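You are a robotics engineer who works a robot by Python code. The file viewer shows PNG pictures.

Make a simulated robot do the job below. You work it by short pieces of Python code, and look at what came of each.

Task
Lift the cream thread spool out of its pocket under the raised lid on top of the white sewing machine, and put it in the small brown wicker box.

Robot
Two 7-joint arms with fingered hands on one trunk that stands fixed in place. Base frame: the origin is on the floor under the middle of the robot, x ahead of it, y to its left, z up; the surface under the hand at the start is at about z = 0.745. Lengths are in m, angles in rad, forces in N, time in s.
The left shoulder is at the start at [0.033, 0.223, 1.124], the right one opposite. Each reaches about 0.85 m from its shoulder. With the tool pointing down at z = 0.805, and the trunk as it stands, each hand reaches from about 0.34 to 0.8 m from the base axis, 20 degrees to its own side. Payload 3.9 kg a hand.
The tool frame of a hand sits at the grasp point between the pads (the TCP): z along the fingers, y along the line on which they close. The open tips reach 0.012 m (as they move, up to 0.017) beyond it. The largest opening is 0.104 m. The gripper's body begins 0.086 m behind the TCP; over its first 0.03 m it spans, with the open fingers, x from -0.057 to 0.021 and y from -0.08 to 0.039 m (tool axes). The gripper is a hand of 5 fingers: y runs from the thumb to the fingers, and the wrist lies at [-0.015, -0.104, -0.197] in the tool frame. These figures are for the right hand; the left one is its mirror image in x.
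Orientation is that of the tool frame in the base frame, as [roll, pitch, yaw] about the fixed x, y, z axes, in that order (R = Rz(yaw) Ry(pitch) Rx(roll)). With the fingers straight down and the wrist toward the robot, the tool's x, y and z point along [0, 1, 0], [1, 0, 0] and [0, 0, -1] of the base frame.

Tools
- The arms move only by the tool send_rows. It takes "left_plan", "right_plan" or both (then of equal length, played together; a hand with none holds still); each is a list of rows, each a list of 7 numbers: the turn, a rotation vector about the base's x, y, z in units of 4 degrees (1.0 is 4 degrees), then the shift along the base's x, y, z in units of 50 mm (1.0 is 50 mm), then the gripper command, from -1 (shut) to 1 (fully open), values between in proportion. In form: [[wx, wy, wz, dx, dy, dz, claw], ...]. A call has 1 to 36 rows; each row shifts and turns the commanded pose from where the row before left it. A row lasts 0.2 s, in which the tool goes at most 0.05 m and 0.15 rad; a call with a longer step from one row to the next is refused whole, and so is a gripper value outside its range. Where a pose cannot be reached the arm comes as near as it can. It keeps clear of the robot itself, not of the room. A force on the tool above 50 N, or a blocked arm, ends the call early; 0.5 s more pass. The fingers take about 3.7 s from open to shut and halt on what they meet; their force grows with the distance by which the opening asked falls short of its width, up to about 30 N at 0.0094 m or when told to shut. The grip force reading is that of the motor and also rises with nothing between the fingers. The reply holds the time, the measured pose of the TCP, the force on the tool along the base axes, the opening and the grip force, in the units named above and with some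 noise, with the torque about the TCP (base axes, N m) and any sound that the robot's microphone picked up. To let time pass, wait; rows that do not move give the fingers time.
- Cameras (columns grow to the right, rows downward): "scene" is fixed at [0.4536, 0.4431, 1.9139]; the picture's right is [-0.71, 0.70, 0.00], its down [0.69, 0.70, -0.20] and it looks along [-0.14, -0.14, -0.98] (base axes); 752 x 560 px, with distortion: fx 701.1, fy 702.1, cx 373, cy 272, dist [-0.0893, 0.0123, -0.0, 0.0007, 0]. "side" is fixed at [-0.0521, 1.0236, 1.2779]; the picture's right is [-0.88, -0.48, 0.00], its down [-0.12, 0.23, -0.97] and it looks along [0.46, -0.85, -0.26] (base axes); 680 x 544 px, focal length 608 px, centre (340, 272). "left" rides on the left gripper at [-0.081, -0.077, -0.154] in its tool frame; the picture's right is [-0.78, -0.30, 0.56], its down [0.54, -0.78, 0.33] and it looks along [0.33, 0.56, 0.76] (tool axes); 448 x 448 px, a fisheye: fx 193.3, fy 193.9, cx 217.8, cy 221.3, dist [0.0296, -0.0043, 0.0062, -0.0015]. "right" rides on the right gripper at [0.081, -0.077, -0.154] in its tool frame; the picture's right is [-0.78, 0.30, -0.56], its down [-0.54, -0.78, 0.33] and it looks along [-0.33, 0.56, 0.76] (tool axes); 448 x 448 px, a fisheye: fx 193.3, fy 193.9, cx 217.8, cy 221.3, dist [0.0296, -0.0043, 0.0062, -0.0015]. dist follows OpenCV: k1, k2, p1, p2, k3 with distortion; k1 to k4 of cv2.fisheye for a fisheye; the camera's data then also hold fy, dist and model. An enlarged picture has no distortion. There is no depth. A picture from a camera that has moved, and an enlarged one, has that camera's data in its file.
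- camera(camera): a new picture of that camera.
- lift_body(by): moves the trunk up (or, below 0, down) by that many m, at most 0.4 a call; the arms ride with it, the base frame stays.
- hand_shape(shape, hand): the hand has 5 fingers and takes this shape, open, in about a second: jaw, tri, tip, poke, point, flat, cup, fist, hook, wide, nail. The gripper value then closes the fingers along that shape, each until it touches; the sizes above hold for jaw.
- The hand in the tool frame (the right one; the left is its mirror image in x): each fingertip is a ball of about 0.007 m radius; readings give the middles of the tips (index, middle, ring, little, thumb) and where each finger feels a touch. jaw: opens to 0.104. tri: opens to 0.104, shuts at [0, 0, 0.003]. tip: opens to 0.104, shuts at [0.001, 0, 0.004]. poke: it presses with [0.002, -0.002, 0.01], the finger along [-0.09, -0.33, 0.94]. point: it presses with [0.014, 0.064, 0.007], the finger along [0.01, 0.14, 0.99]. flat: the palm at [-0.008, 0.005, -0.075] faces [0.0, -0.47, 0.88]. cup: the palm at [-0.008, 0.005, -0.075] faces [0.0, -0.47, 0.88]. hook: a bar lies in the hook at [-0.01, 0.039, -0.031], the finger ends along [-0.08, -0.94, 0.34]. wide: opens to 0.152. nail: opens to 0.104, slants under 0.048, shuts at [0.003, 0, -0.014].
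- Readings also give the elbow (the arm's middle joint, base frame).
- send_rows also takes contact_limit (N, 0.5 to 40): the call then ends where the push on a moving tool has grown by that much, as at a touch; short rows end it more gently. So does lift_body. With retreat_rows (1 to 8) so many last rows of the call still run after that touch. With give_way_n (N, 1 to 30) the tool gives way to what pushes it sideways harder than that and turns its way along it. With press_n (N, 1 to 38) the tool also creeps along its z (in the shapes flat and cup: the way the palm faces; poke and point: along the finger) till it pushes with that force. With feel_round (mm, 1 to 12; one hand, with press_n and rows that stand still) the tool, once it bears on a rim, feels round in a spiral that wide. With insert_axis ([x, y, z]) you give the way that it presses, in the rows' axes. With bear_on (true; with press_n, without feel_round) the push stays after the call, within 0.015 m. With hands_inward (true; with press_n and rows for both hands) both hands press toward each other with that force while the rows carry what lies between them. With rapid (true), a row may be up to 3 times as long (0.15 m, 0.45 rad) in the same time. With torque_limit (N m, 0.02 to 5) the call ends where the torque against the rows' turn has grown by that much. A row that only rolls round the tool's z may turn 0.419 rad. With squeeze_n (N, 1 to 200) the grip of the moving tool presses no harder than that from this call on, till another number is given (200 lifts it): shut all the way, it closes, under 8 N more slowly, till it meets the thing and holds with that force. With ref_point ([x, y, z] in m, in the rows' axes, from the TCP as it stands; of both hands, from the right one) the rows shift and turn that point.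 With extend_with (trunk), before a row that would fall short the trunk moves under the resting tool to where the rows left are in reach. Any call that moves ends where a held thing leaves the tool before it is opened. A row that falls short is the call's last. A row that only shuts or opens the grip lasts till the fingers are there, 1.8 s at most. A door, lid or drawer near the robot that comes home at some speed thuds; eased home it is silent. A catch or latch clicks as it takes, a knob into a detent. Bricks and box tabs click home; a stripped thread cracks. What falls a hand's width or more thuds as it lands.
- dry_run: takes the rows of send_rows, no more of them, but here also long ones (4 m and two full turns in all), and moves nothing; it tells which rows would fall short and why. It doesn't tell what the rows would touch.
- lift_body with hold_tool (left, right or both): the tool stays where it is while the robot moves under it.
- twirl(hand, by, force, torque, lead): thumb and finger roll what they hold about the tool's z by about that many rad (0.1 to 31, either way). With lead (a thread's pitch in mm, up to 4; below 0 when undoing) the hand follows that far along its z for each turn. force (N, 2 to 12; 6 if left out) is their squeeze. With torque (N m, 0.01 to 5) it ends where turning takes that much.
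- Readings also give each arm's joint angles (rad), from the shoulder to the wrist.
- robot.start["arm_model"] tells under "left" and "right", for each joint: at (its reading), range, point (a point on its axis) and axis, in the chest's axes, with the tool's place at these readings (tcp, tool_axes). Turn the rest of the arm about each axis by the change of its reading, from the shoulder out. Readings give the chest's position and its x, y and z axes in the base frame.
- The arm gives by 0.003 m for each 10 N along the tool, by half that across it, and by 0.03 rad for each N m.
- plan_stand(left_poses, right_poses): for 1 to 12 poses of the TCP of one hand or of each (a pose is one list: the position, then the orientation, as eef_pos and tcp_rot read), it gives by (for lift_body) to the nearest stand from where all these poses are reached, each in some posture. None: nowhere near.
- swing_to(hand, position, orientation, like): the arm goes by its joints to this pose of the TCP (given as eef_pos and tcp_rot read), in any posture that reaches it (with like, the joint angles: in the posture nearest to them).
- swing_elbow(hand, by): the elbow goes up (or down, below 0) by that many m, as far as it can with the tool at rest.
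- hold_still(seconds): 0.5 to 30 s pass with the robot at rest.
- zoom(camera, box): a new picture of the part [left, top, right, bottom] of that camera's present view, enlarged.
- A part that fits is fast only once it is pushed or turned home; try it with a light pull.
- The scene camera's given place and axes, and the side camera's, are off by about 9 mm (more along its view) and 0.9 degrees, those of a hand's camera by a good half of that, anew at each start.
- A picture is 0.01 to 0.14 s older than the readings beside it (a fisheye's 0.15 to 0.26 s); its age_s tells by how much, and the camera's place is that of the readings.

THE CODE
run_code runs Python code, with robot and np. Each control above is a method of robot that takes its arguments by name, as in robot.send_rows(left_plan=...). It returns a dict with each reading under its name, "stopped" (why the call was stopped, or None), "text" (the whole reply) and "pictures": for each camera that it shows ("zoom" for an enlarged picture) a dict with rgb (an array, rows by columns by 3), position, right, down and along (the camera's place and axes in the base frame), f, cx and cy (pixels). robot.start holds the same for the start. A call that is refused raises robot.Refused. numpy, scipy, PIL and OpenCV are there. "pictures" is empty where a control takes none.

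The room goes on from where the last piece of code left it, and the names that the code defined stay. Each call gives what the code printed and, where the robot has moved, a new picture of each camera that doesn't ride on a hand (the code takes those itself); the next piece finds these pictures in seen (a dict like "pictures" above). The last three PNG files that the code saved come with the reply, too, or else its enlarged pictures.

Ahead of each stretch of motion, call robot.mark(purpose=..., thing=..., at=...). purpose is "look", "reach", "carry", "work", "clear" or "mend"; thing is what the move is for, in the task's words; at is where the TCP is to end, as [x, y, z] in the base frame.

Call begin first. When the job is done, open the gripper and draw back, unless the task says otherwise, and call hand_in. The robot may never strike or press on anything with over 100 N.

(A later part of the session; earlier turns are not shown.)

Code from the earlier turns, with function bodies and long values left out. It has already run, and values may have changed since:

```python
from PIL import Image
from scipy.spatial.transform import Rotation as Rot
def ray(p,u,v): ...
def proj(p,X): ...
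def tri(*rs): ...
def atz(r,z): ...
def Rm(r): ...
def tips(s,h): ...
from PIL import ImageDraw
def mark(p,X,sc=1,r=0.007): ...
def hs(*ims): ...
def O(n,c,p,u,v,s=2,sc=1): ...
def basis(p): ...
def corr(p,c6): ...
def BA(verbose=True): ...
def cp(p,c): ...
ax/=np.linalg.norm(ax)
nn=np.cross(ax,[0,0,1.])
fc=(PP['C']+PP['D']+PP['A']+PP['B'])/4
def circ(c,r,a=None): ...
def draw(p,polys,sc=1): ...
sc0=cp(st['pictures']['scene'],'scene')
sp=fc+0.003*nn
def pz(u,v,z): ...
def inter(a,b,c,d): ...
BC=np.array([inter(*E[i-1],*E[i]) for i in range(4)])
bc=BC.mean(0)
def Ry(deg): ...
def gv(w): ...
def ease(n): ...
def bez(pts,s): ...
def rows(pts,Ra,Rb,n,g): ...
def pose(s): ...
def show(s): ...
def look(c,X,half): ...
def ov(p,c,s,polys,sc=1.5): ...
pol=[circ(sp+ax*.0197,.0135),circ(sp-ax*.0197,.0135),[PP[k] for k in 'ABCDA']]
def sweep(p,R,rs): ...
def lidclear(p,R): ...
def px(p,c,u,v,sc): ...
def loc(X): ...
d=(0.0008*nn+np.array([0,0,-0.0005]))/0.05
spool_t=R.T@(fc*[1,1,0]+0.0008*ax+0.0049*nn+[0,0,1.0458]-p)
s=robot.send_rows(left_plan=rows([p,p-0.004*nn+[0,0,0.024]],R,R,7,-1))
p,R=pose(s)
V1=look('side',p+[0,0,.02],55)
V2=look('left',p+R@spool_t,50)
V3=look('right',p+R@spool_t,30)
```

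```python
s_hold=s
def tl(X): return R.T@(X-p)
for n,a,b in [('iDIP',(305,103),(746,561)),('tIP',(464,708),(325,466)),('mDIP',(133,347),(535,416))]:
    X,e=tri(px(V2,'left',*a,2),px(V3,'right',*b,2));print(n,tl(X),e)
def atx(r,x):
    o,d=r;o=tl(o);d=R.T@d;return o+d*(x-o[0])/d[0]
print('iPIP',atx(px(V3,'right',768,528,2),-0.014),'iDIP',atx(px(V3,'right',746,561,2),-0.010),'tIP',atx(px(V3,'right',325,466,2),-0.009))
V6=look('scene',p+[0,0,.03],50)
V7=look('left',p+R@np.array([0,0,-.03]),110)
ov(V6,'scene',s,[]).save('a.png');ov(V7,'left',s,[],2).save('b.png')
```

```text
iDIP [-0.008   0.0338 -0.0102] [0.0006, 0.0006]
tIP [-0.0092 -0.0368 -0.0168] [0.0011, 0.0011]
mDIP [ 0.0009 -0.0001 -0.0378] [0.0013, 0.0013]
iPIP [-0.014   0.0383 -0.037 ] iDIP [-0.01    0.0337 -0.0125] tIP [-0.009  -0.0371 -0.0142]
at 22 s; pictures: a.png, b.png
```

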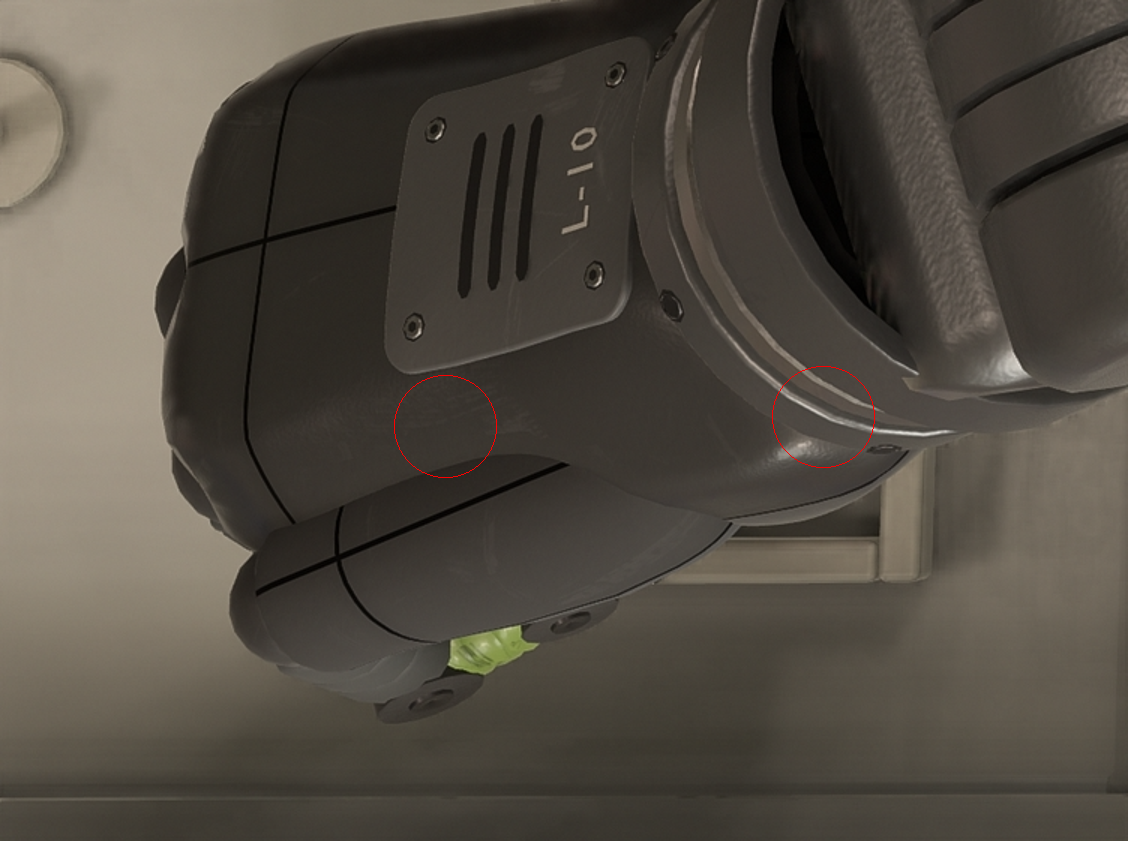

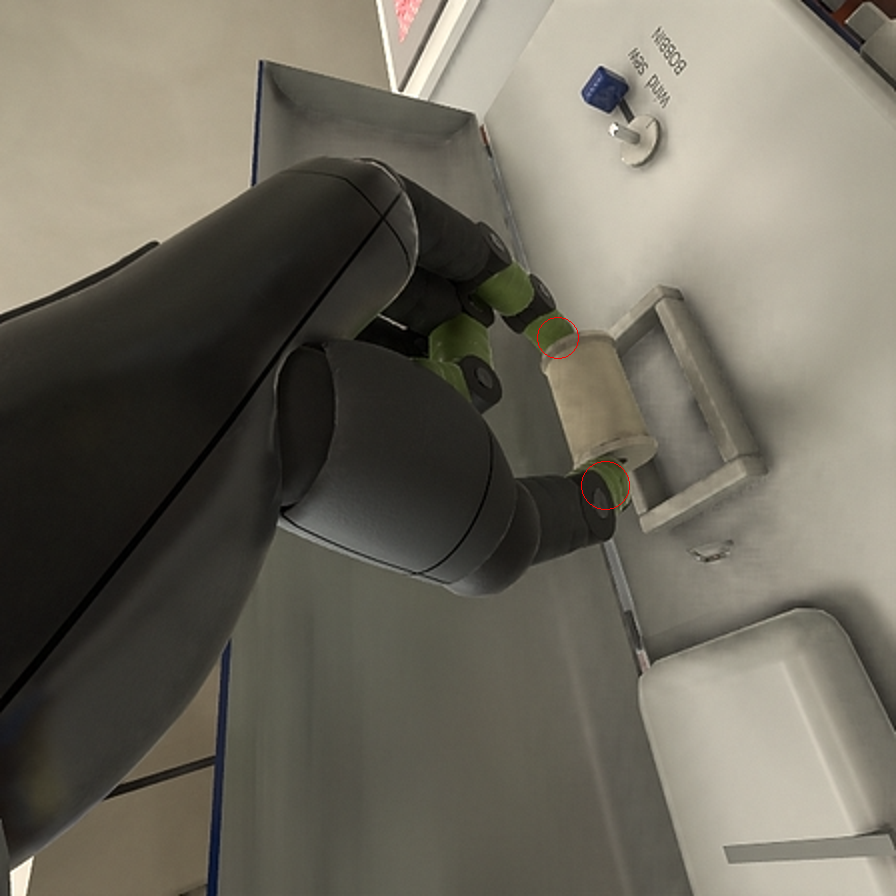

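```python
for n,a,b in [('lPIP',(326,220),(431,699)),('lDIP',(376,214),(571,622))]:
    X,e=tri(px(V1,'side',*a,1.5),px(V6,'scene',*b,1.5));print(n,tl(X),e)
def model(o=0.0):
    S=[]
    def cap(a,b,ra,rb):
        for t in np.linspace(0,1,8): S.append(np.r_[np.array(a)*(1-t)+np.array(b)*t,ra*(1-t)+rb*t])
    def disc(c,r,hw):
        for sx in(-hw,hw):
            for t in np.linspace(0,2*np.pi,16,endpoint=False): S.append([c[0]+sx,c[1]+r*np.cos(t),c[2]+r*np.sin(t),0.0002])
    it,iD,iP,iM=(0,.025+o,.0036),(-.0015,.034+.8*o,-.0115),(-.006,.0385+.5*o,-.036),(-.013,.029,-.079)
    cap(it,iD,.0066,.0066);cap(iD,iP,.007,.007);cap(iP,iM,.008,.01);disc(iD,.0072,.007);disc(iP,.0085,.008)
    tt,tI,tM,tC=(0,-.0275-o,.003),(0,-.037-.8*o,-.0155),(0,-.04-.5*o,-.05),(0,-.035,-.072)
    cap(tt,tI,.0073,.0076);cap(tI,tM,.008,.009);cap(tM,tC,.0115,.018);disc(tI,.0082,.0085)
    for P_,D_,M_ in [((.009,.024+2*o,-.031),(.008,2*o,-.037),(.008,.03,-.078)),((.027,.02+2*o,-.036),(.026,-.003+o,-.044),(.028,.028,-.08)),((.043,.016+2*o,-.046),(.039,-.003+o,-.053),(.047,.024,-.082))]:
        cap(P_,D_,.007,.007);cap(P_,M_,.008,.009);disc(P_,.0085,.008);disc(D_,.0072,.007)
    return np.array(S,float)
def ovm(pic,c,p,R,M,sc):
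    q=cp(pic,c);im=Image.fromarray(q['rgb']);im=im.resize((int(im.width*sc),int(im.height*sc)),Image.BICUBIC);d=ImageDraw.Draw(im)
    W=p+M[:,:3]@R.T
    for x,u,r in zip(W,proj(q,W),M[:,3]):
        u=u*sc;rr=max(1,sc*q['f']*r/np.dot(x-q['position'],q['along']));d.ellipse([u[0]-rr,u[1]-rr,u[0]+rr,u[1]+rr],outline='red' if r>.001 else 'yellow')
    return im
ovm(V1,'side',p,R,model(),1.5).save('a.png');ovm(V7,'left',p,R,model(),2).save('b.png')
e1=(BC[0]-BC[1]+BC[3]-BC[2]);e1/=np.linalg.norm(e1);e2=np.cross([0,0,1.],e1);hx,hy=0.0417,0.0367;zr=0.957
def clear(p,R,M):
    W=p+M[:,:3]@R.T;q=W-bc
    din=np.minimum(hx-np.abs(q@e1),hy-np.abs(q@e2));h=W[:,2]-zr
    return np.where(h<=0,din,np.hypot(np.maximum(din,0),h))-M[:,3]
from scipy.optimize import minimize
Mo=model(0.0025)
def Rb(y,a,b): return Ry(y)@Rot.from_euler('xy',[a,b],degrees=True).as_matrix()
sol={}
for y0 in(20.4,-63.5):
  for dep in(0.018,0.024,0.030,0.036,0.042):
    best=None
    for k in range(6):
        rg=np.random.default_rng(k)
        def pr(x):
            R_=Rb(y0+x[2],x[3],x[4]);return np.r_[bc[:2]+x[:2]/1000,zr-dep]-R_@spool_t,R_
        f=lambda x:-clear(*pr(x),Mo).min()*1000+0.0008*(x[3]**2+x[4]**2)
        r=minimize(f,rg.normal(size=5)*[2,2,2,8,8],method='Nelder-Mead',options=dict(maxiter=1500,initial_simplex=rg.normal(size=(6,5))*[3,3,3,10,10]))
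        if best is None or r.fun<best.fun:best=r
    sol[y0,dep]=pr(best.x);print(y0,dep,best.x.round(1),round(clear(*pr(best.x),Mo).min()*1000,1))
```

```text
lPIP [ 0.0507  0.0104 -0.0459] [0.0001, 0.0001]
lDIP [ 0.0429 -0.0076 -0.0521] [0.0002, 0.0002]
20.4 0.018 [-6.7 -3.9 -1.1 12.2 -0.5] 6.1
20.4 0.024 [-5.  -0.7 -0.8 10.6  3.5] 3.2
20.4 0.03 [ 6.4 -0.4 -1.3 -9.6 -3.7] 1.9
20.4 0.036 [ 6.1  0.3 -1.  -9.4 -1.4] 1.8
20.4 0.042 [ 5.8  2.2 -1.8 -9.9  3.5] 1.1
-63.5 0.018 [-5.7  6.2  4.8 14.2 -3.2] 6.2
-63.5 0.024 [-2.2  4.8  5.  11.4  2.9] 3.6
-63.5 0.03 [ 2.9 -4.6  4.4 -8.4  3.7] 1.9
-63.5 0.036 [  1.2  -6.4   3.8 -10.2  -2. ] 2.0
-63.5 0.042 [ 0.9 -4.9  1.5 -9.   1.4] 0.6
at 22 s; pictures: a.png, b.png
```

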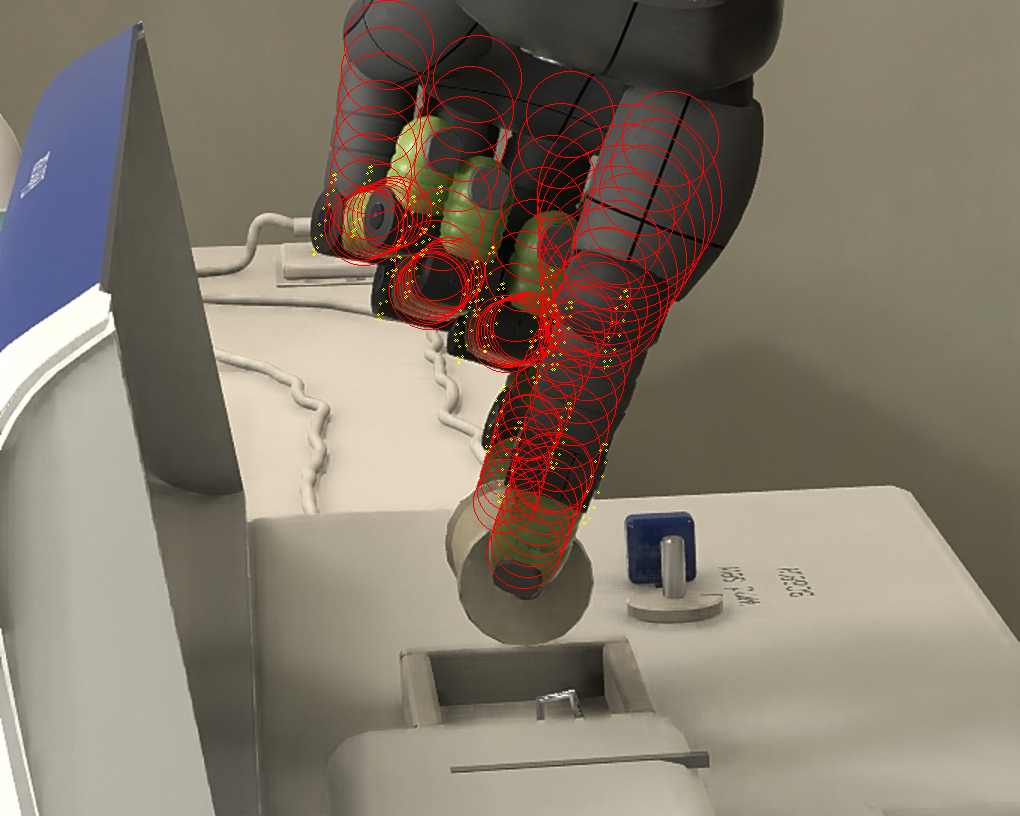

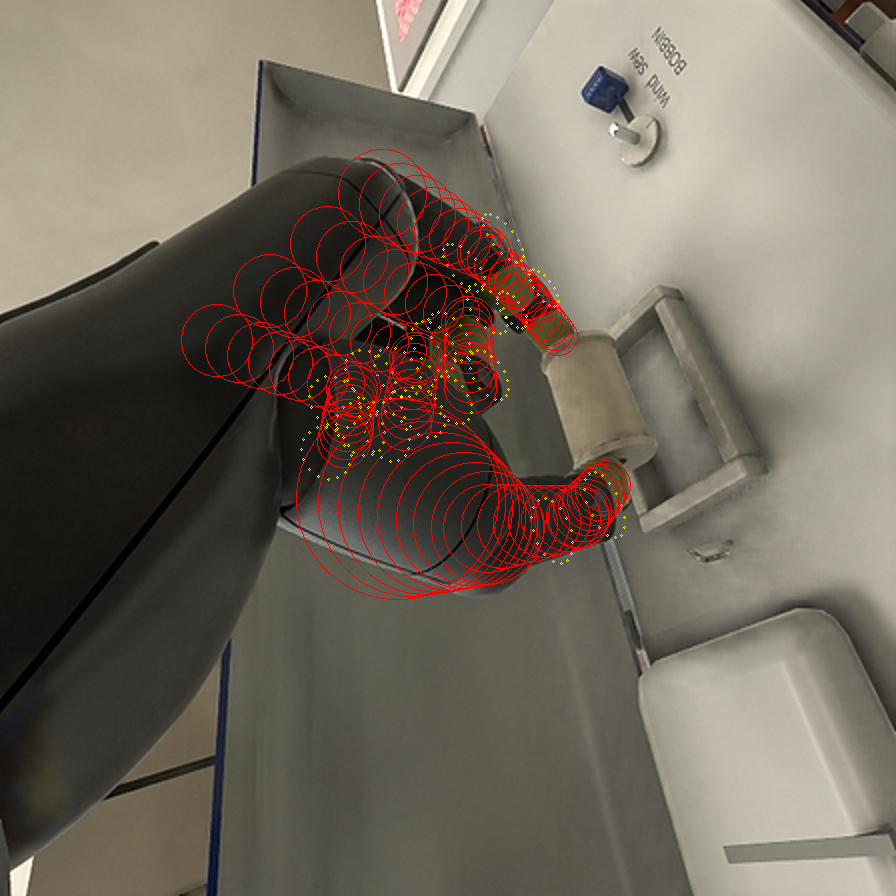

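```python
pf,Rf=sol[20.4,0.036]
ab=pf+[0,0,0.058]
pts=[p,p+[0,0,0.06]-0.07*nn,ab+[0,0,0.20]-0.04*nn-0.08*ax,ab+[0,0,0.13],ab]
r3=rows(pts,R,Rf,22,-1)
for q in list(sweep(p,R,r3))[::2]: print(loc(q[0]),round(float(lidclear(*q)),3))
print(np.linalg.norm(np.array(r3)[:,3:6],axis=1).max())
print(robot.dry_run(left_plan=r3+rows([ab,pf],Rf,Rf,3,-1))['text'],pf)
```

```text
[-0.0004 -0.0021  1.0826] 0.026
[ 0.0072 -0.0161  1.096 ] 0.04
[ 0.0388 -0.032   1.1149] 0.056
[ 0.092  -0.0419  1.1309] 0.064
[ 0.1592 -0.0455  1.1408] 0.066
[ 0.2332 -0.0432  1.1414] 0.062
[ 0.3057 -0.036   1.1285] 0.053
[ 0.3647 -0.0258  1.097 ] 0.04
[ 0.3964 -0.0175  1.0516] 0.028
[ 0.4054 -0.0143  1.0123] 0.021
[ 0.4065 -0.0138  0.9913] 0.019
0.748648524914016
every row is in reach
left fingertips at the last pose, as now bent (base frame): [[0.296, 0.616, 0.93], [0.258, 0.612, 0.983], [0.249, 0.628, 0.989], [0.243, 0.638, 0.994], [0.248, 0.599, 0.923]] [0.2727 0.6077 0.9306]
at 22 s; pictures: scene, side
```

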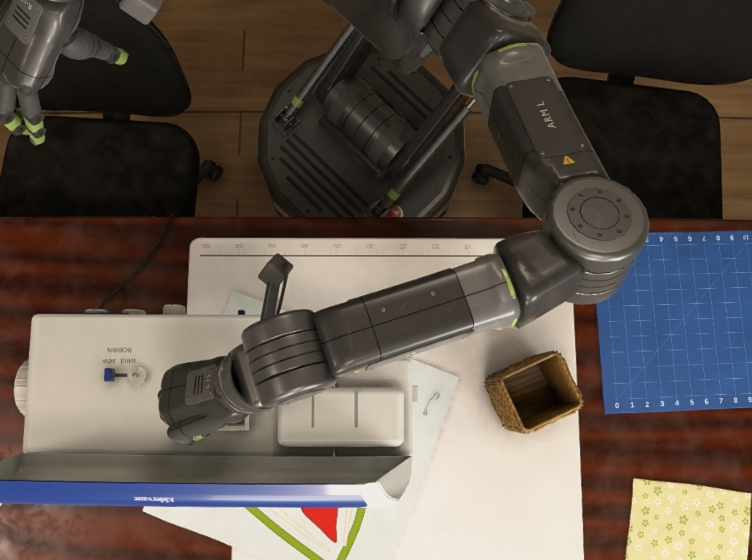

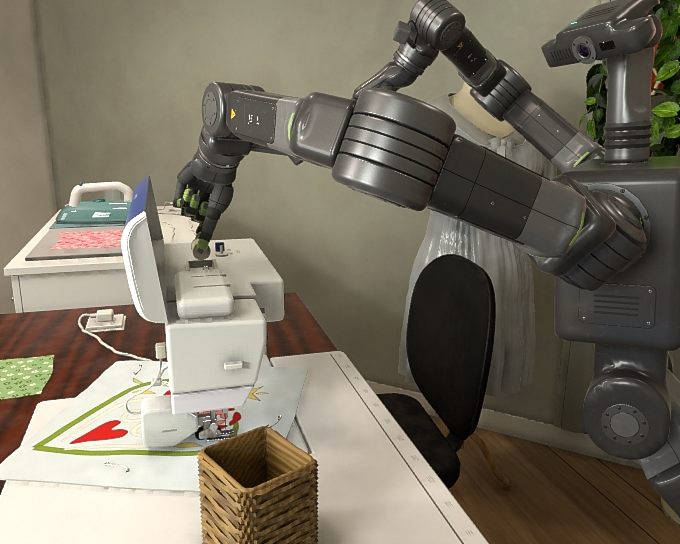

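```python
robot.mark(purpose='carry',thing='cream thread spool',at=[float(x) for x in pf])
s=robot.send_rows(left_plan=r3);show(s)
p,R=pose(s)
rim=[np.r_[BC,BC[:1]]]
W1=look('side',bc+[0,0,.03],80);W2=look('left',bc+[0,0,.01],85);W3=look('scene',bc,60)
ov(W1,'side',s,rim).save('a.png');ov(W2,'left',s,rim,2).save('b.png');ov(W3,'scene',s,rim).save('c.png')
print(ab)
```

```text
time: 27.3
left_eef_pos: [0.2732, 0.6083, 0.9875]
left_tcp_rot: [2.973, 0.02, 1.912]
left_contact_force: [0.8, 0.6, 0.0]
left_torque: [0.03, -0.01, 0.0]
left_width: 0.0342
left_grasp_force: 2.9
left_shape: tip
left_fingertips: [[0.0003, 0.0245, 0.0036], [0.0077, -0.0037, -0.0538], [0.0248, -0.0061, -0.0611], [0.0363, -0.0072, -0.0668], [-0.0003, -0.0275, 0.0027]]
left_touch: [[0.0003, 0.0195, 0.0042], -, -, -, [-0.0004, -0.0209, 0.0023]]
left_joint angles: [-0.278, 0.855, 1.292, 2.007, 1.115, -1.665, -0.033]
left_elbow: [-0.0304, 0.4822, 0.9342]
left joints allow a turn about the tool's z of: [1.92, -1.571]
[0.2727 0.6077 0.9886]
at 27 s; pictures: scene, side, a.png, b.png, c.png
```

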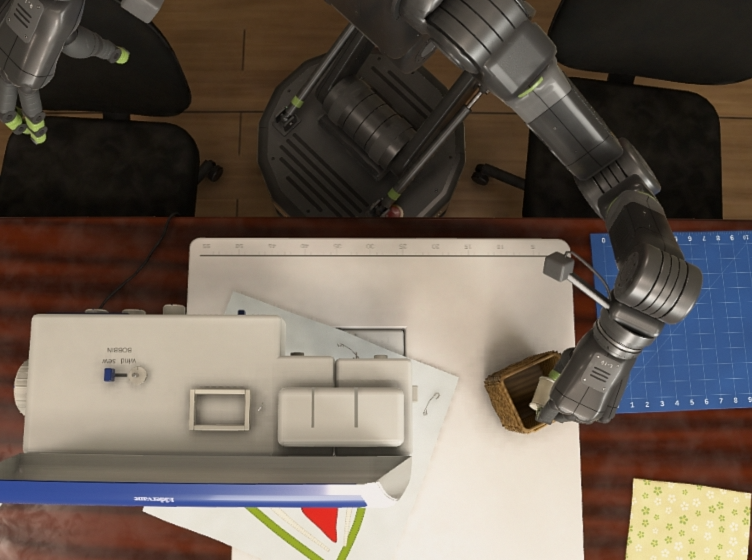

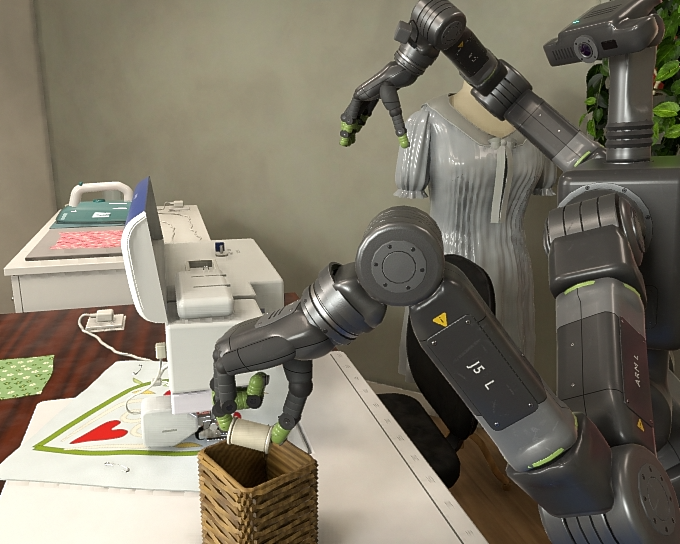

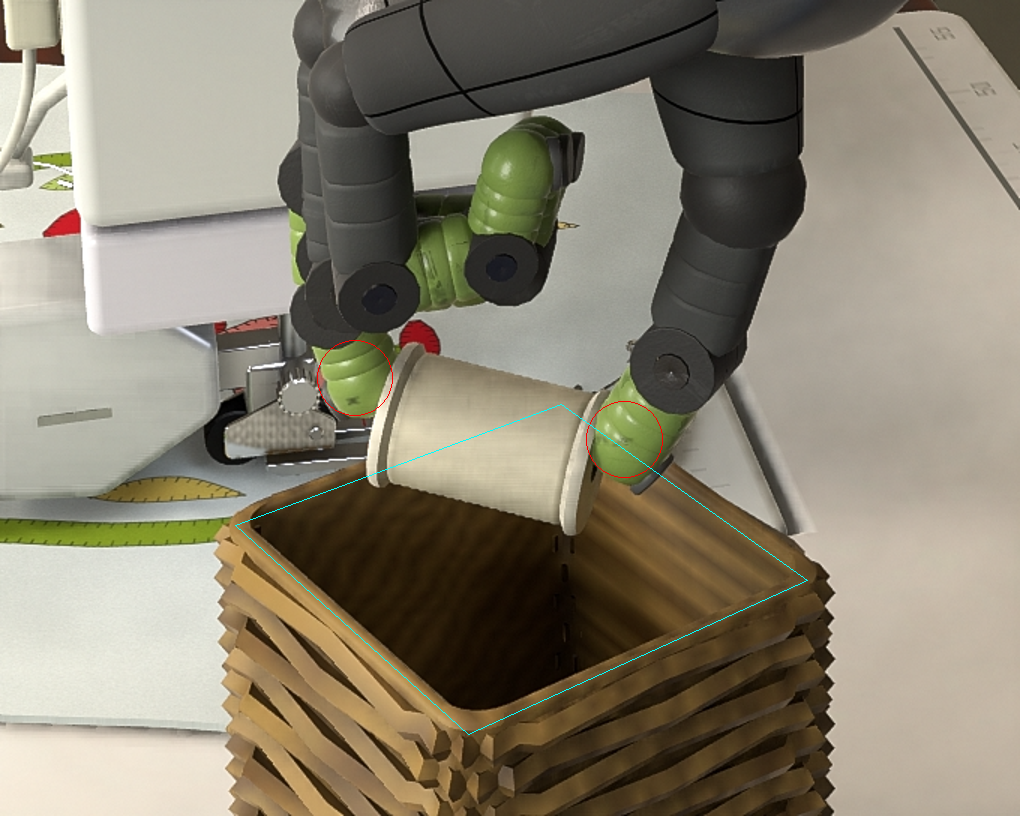

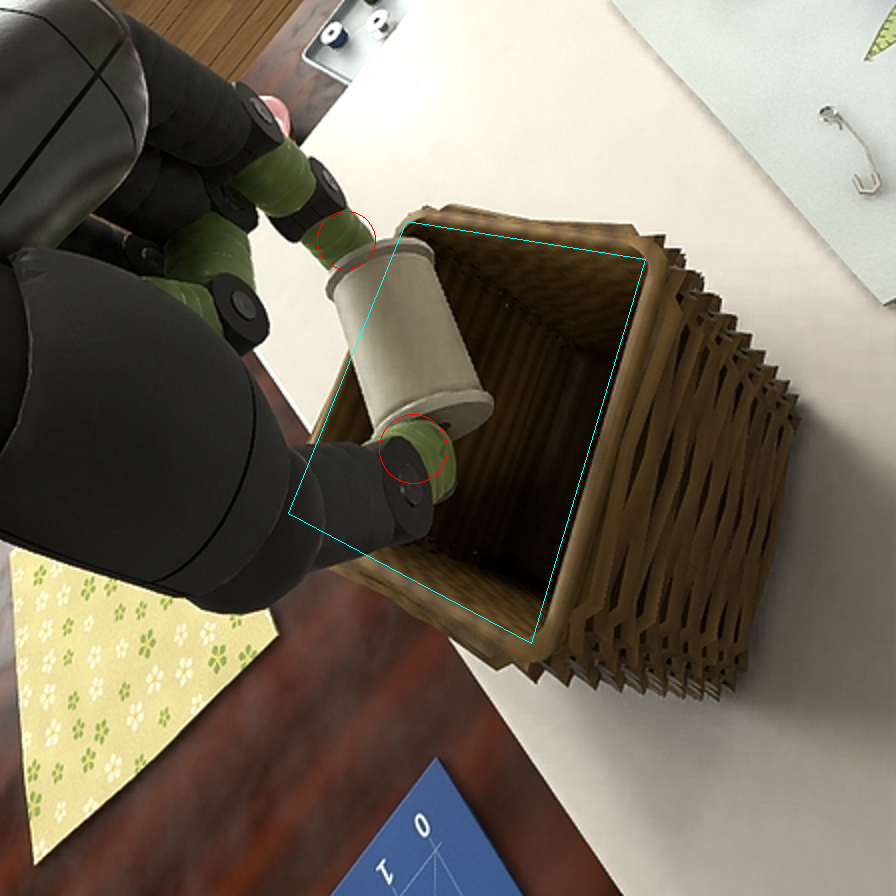

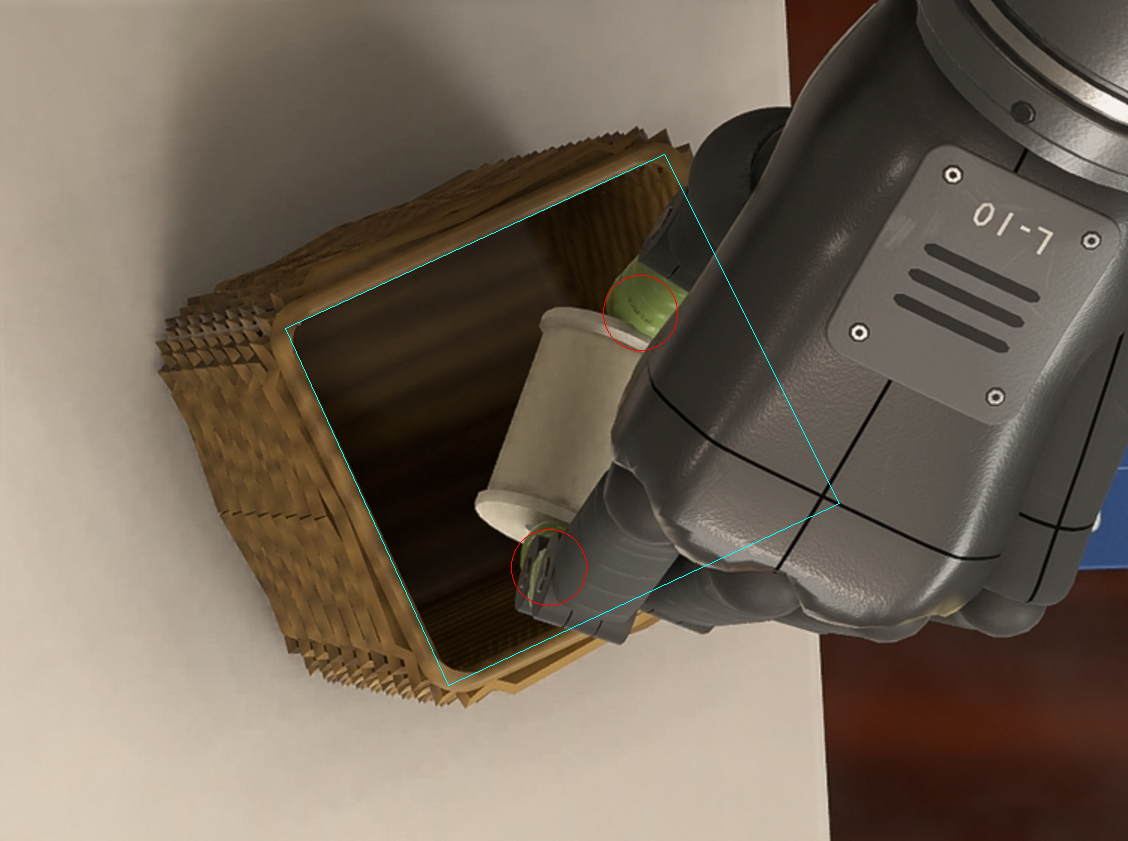

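```python
print('ext corner',loc(atz(ray(sc0,568,240),0.834)),'table edge',loc(atz(ray(sc0,620,218),0.745)),'chair back',loc(atz(ray(sc0,620,80),0.55)),'elbow',loc(np.array(s['left_elbow'])))
X1,e=tri(px(W1,'side',629,444,1.5),px(W2,'left',421,456,2),px(W3,'scene',645,302,1.5));print('thumb',tl(X1),e)
X2,e=tri(px(W1,'side',359,383,1.5),px(W2,'left',348,243,2),px(W3,'scene',549,556,1.5));print('index',tl(X2),e)
print('tIP +x',atx(px(W1,'side',672,371,1.5),0.008),'-x',atx(px(W2,'left',406,484,2),-0.009))
print('tMCP',[ (tl(a),b) for a,b in [tri(px(W1,'side',743,192,1.5),px(W3,'scene',752,170,1.5))]])
print('iDIP',[ (tl(a),b) for a,b in [tri(px(W2,'left',328,180,2),px(W3,'scene',523,578,1.5))]])
print('iPIP',[ (tl(a),b) for a,b in [tri(px(W2,'left',259,108,2),px(W3,'scene',546,575,1.5))]])
ovm(W1,'side',p,R,model(),1.5).save('a.png');ovm(W3,'scene',p,R,model(),1.5).save('b.png')
```

```text
ext corner [ 0.4927 -0.2529  0.834 ] table edge [ 0.6139 -0.3119  0.745 ] chair back [ 0.7154 -0.662   0.55  ] elbow [ 0.5338 -0.3162  0.9342]
thumb [-0.0005 -0.0292  0.0032] [0.0008, 0.0005, 0.0009]
index [0.     0.0233 0.0038] [0.0007, 0.0006, 0.001]
tIP +x [ 0.008  -0.0354 -0.0191] -x [-0.009  -0.0391 -0.0196]
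tMCP [(array([-0.0048, -0.042 , -0.051 ]), [0.0014, 0.0014])]
iDIP [(array([-0.0074,  0.032 , -0.0103]), [0.0001, 0.0001])]
iPIP [(array([-0.0113,  0.0369, -0.0369]), [0.0005, 0.0005])]
at 27 s; pictures: a.png, b.png
```

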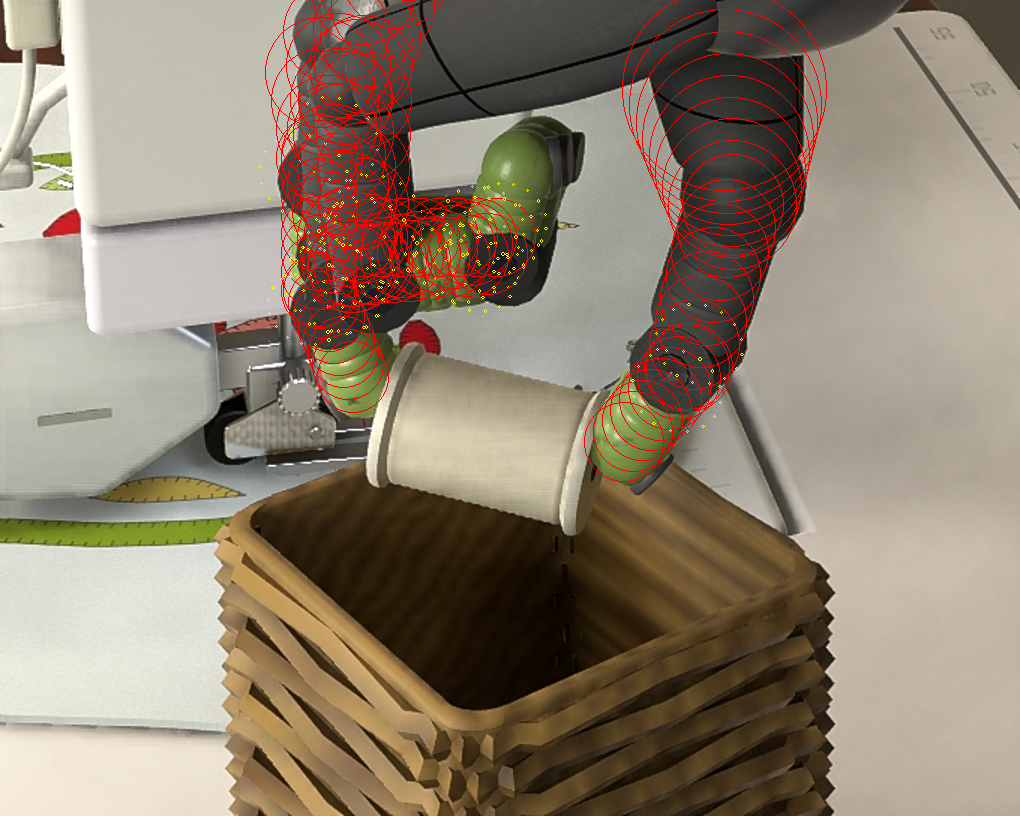

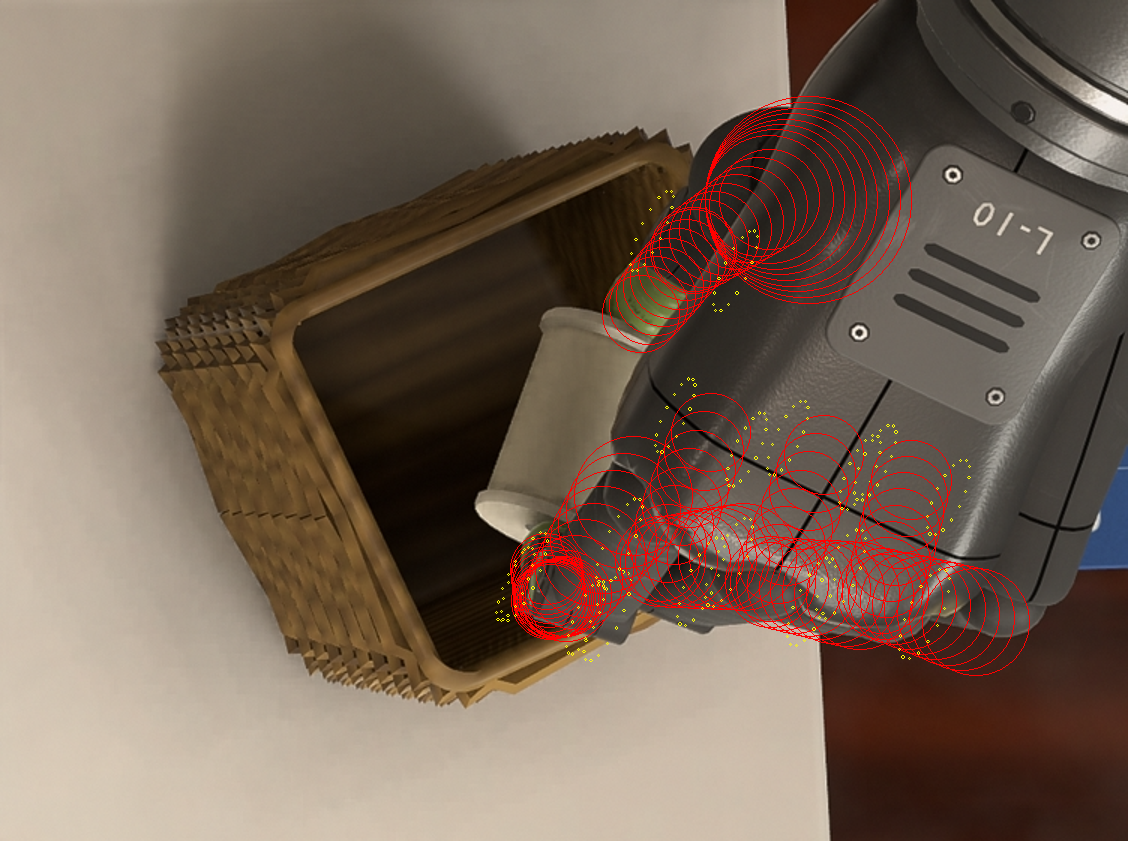

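```python
import inspect
def model2(o=0.0):
    S=[]
    def cap(a,b,ra,rb):
        for t in np.linspace(0,1,8): S.append(np.r_[np.array(a)*(1-t)+np.array(b)*t,ra*(1-t)+rb*t])
    def disc(c,r,hw):
        for sx in(-hw,hw):
            for t in np.linspace(0,2*np.pi,16,endpoint=False): S.append([c[0]+sx,c[1]+r*np.cos(t),c[2]+r*np.sin(t),0.0002])
    it,iD,iP,iM=(0,.0233+o,.0038),(-.0005,.032+.8*o,-.0105),(-.003,.037+.5*o,-.037),(-.012,.029,-.079)
    cap(it,iD,.0066,.0066);cap(iD,iP,.007,.007);cap(iP,iM,.008,.01);disc(iD,.0072,.007);disc(iP,.008,.008)
    tt,tI,tM,tC=(0,-.029-o,.003),(-.001,-.0375-.8*o,-.019),(-.005,-.042-.5*o,-.051),(-.006,-.037,-.072)
    cap(tt,tI,.007,.0076);cap(tI,tM,.008,.009);cap(tM,tC,.0115,.016);disc(tI,.008,.008)
    for P_,D_,M_ in [((.01,.024+2*o,-.031),(.008,2*o,-.037),(.008,.03,-.078)),((.028,.02+2*o,-.036),(.026,-.003+o,-.044),(.028,.028,-.08)),((.044,.014+2*o,-.046),(.037,-.004+o,-.053),(.047,.022,-.082))]:
        cap(P_,D_,.007,.007);cap(P_,M_,.008,.009);disc(P_,.0085,.008);disc(D_,.0072,.007)
    return np.array(S,float)
Mo=model2(0.0025)
def pr(x): return np.r_[p[:2]+x[:2]/1000,0.931],Rot.from_euler('z',x[2],degrees=True).as_matrix()@R
r=min((minimize(lambda x:-clear(*pr(x),Mo).min()*1000+0.01*x[2]**2,np.zeros(3),method='Nelder-Mead',options=dict(initial_simplex=np.random.default_rng(k).normal(size=(4,3))*2)) for k in range(5)),key=lambda r:r.fun)
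pf2,Rf2=pr(r.x);c_=clear(pf2,Rf2,Mo).min();print(r.x,c_,clear(pf2,Rf2,model2()).min())
assert c_>0.0012 and np.abs(r.x).max()<5
s=robot.send_rows(left_plan=rows([p,np.r_[pf2[:2],p[2]-0.008],np.r_[pf2[:2],p[2]-0.02],pf2],R,Rf2,12,-1),contact_limit=2);show(s)
W1=look('side',bc+[0,0,.0],75);W2=look('left',bc+[0,0,-.01],100);W3=look('scene',bc,60)
ov(W1,'side',s,rim).save('a.png');ov(W2,'left',s,rim,2).save('b.png');ov(W3,'scene',s,rim).save('c.png')
```

```text
[ 0.5655 -0.4165 -3.0965] 0.0018968991907375374 0.0028765888425939575
time: 30.5
left_eef_pos: [0.2736, 0.6075, 0.9327]
left_tcp_rot: [2.978, 0.028, 1.853]
left_contact_force: [0.0, -0.5, -0.5]
left_torque: [0.04, 0.02, -0.04]
left_width: 0.036
left_grasp_force: 3.0
left_shape: tip
left_fingertips: [[0.0003, 0.0245, 0.0036], [0.0091, -0.0036, -0.0532], [0.0248, -0.0061, -0.0611], [0.0363, -0.0072, -0.0668], [-0.0003, -0.0275, 0.0027]]
left_touch: [[0.0007, 0.0197, 0.0041], -, -, -, [0.0001, -0.0213, 0.0031]]
left_joint angles: [-0.295, 0.733, 1.229, 1.986, 1.101, -1.56, -0.168]
left_elbow: [-0.0448, 0.456, 0.9064]
left joints allow a turn about the tool's z of: [2.269, -1.222]
at 31 s; pictures: scene, side, a.png, b.png, c.png
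```

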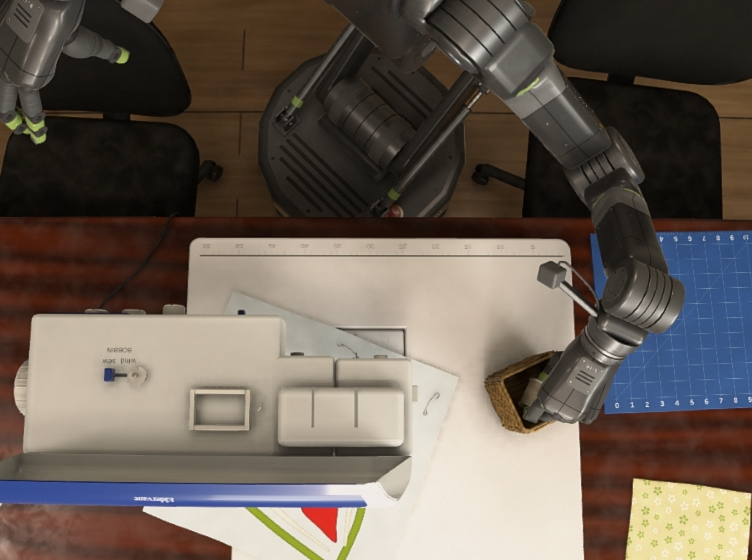

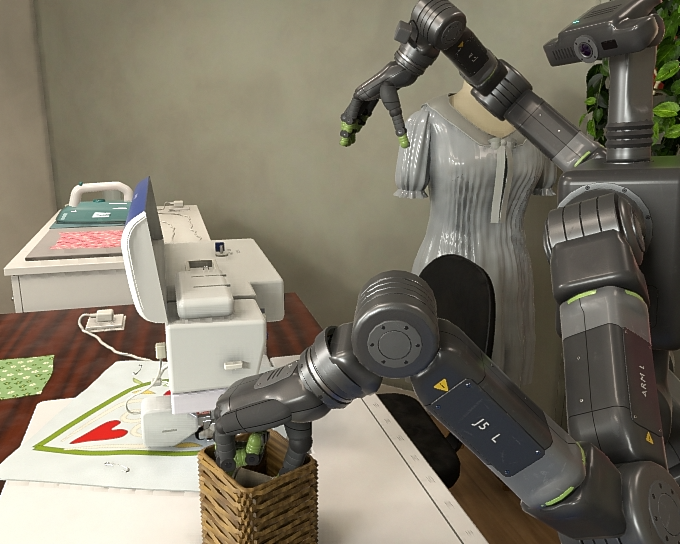

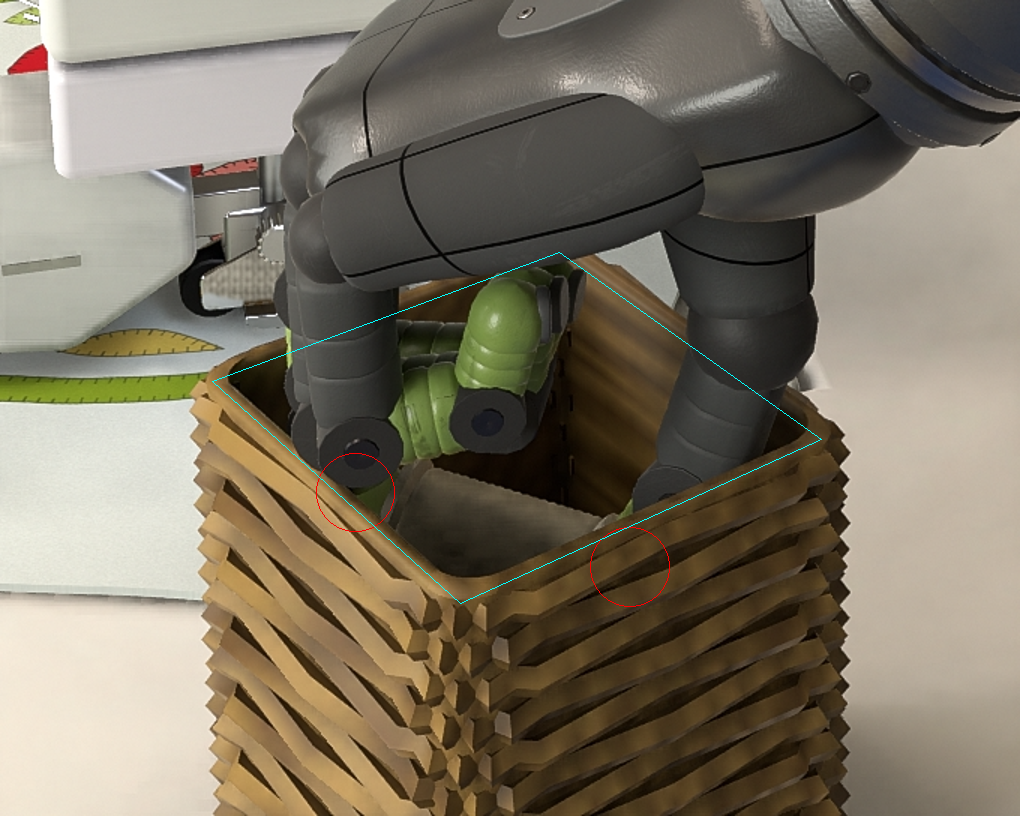

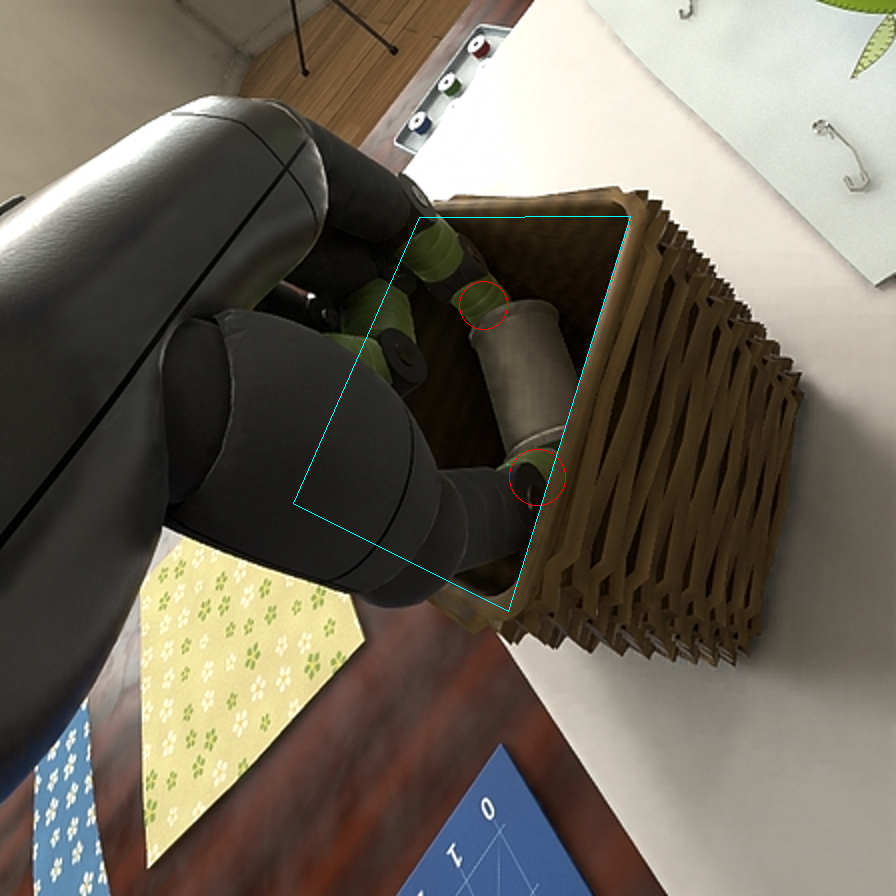

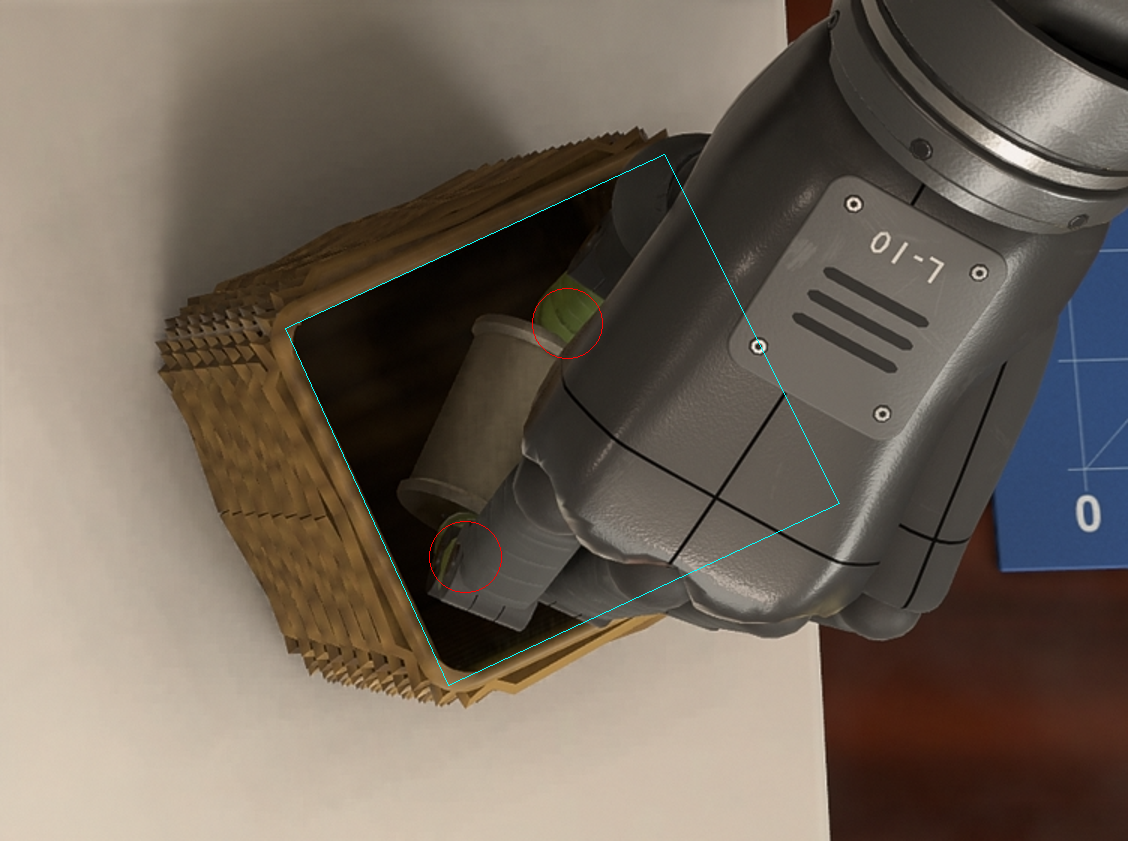

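```python
p,R=pose(s)
out=p+[0,0,0.15]-0.03*nn
robot.mark(purpose='clear',thing='cream thread spool',at=[float(x) for x in out])
s=robot.send_rows(left_plan=[[0,0,0,0,0,0,gv(0.042)]]*3);show(s)
W1=look('side',bc+[0,0,.0],75);W3=look('scene',bc,60)
ov(W1,'side',s,rim).save('a.png')
W3g=dict(W3);W3g['rgb']=(255*(W3['rgb']/255.)**0.55).astype(np.uint8);ov(W3g,'scene',s,rim).save('c.png')
```

```text
time: 31.7
left_eef_pos: [0.2737, 0.6074, 0.9328]
left_tcp_rot: [2.978, 0.028, 1.853]
left_contact_force: [0.1, 0.0, -0.2]
left_mean force: [0.02, 0.09, 0.02]
left_torque: [0.03, 0.0, -0.01]
left_width: 0.0409
left_grasp_force: 0.1
left_shape: tip
left_fingertips: [[-0.0001, 0.0269, 0.0035], [0.0091, -0.0036, -0.0532], [0.0248, -0.0061, -0.0611], [0.0363, -0.0072, -0.0668], [0.0, -0.03, 0.0029]]
left_joint angles: [-0.293, 0.733, 1.229, 1.986, 1.101, -1.56, -0.168]
left_elbow: [-0.0448, 0.456, 0.9064]
left joints allow a turn about the tool's z of: [2.269, -1.222]
at 32 s; pictures: scene, side, a.png, c.png
```

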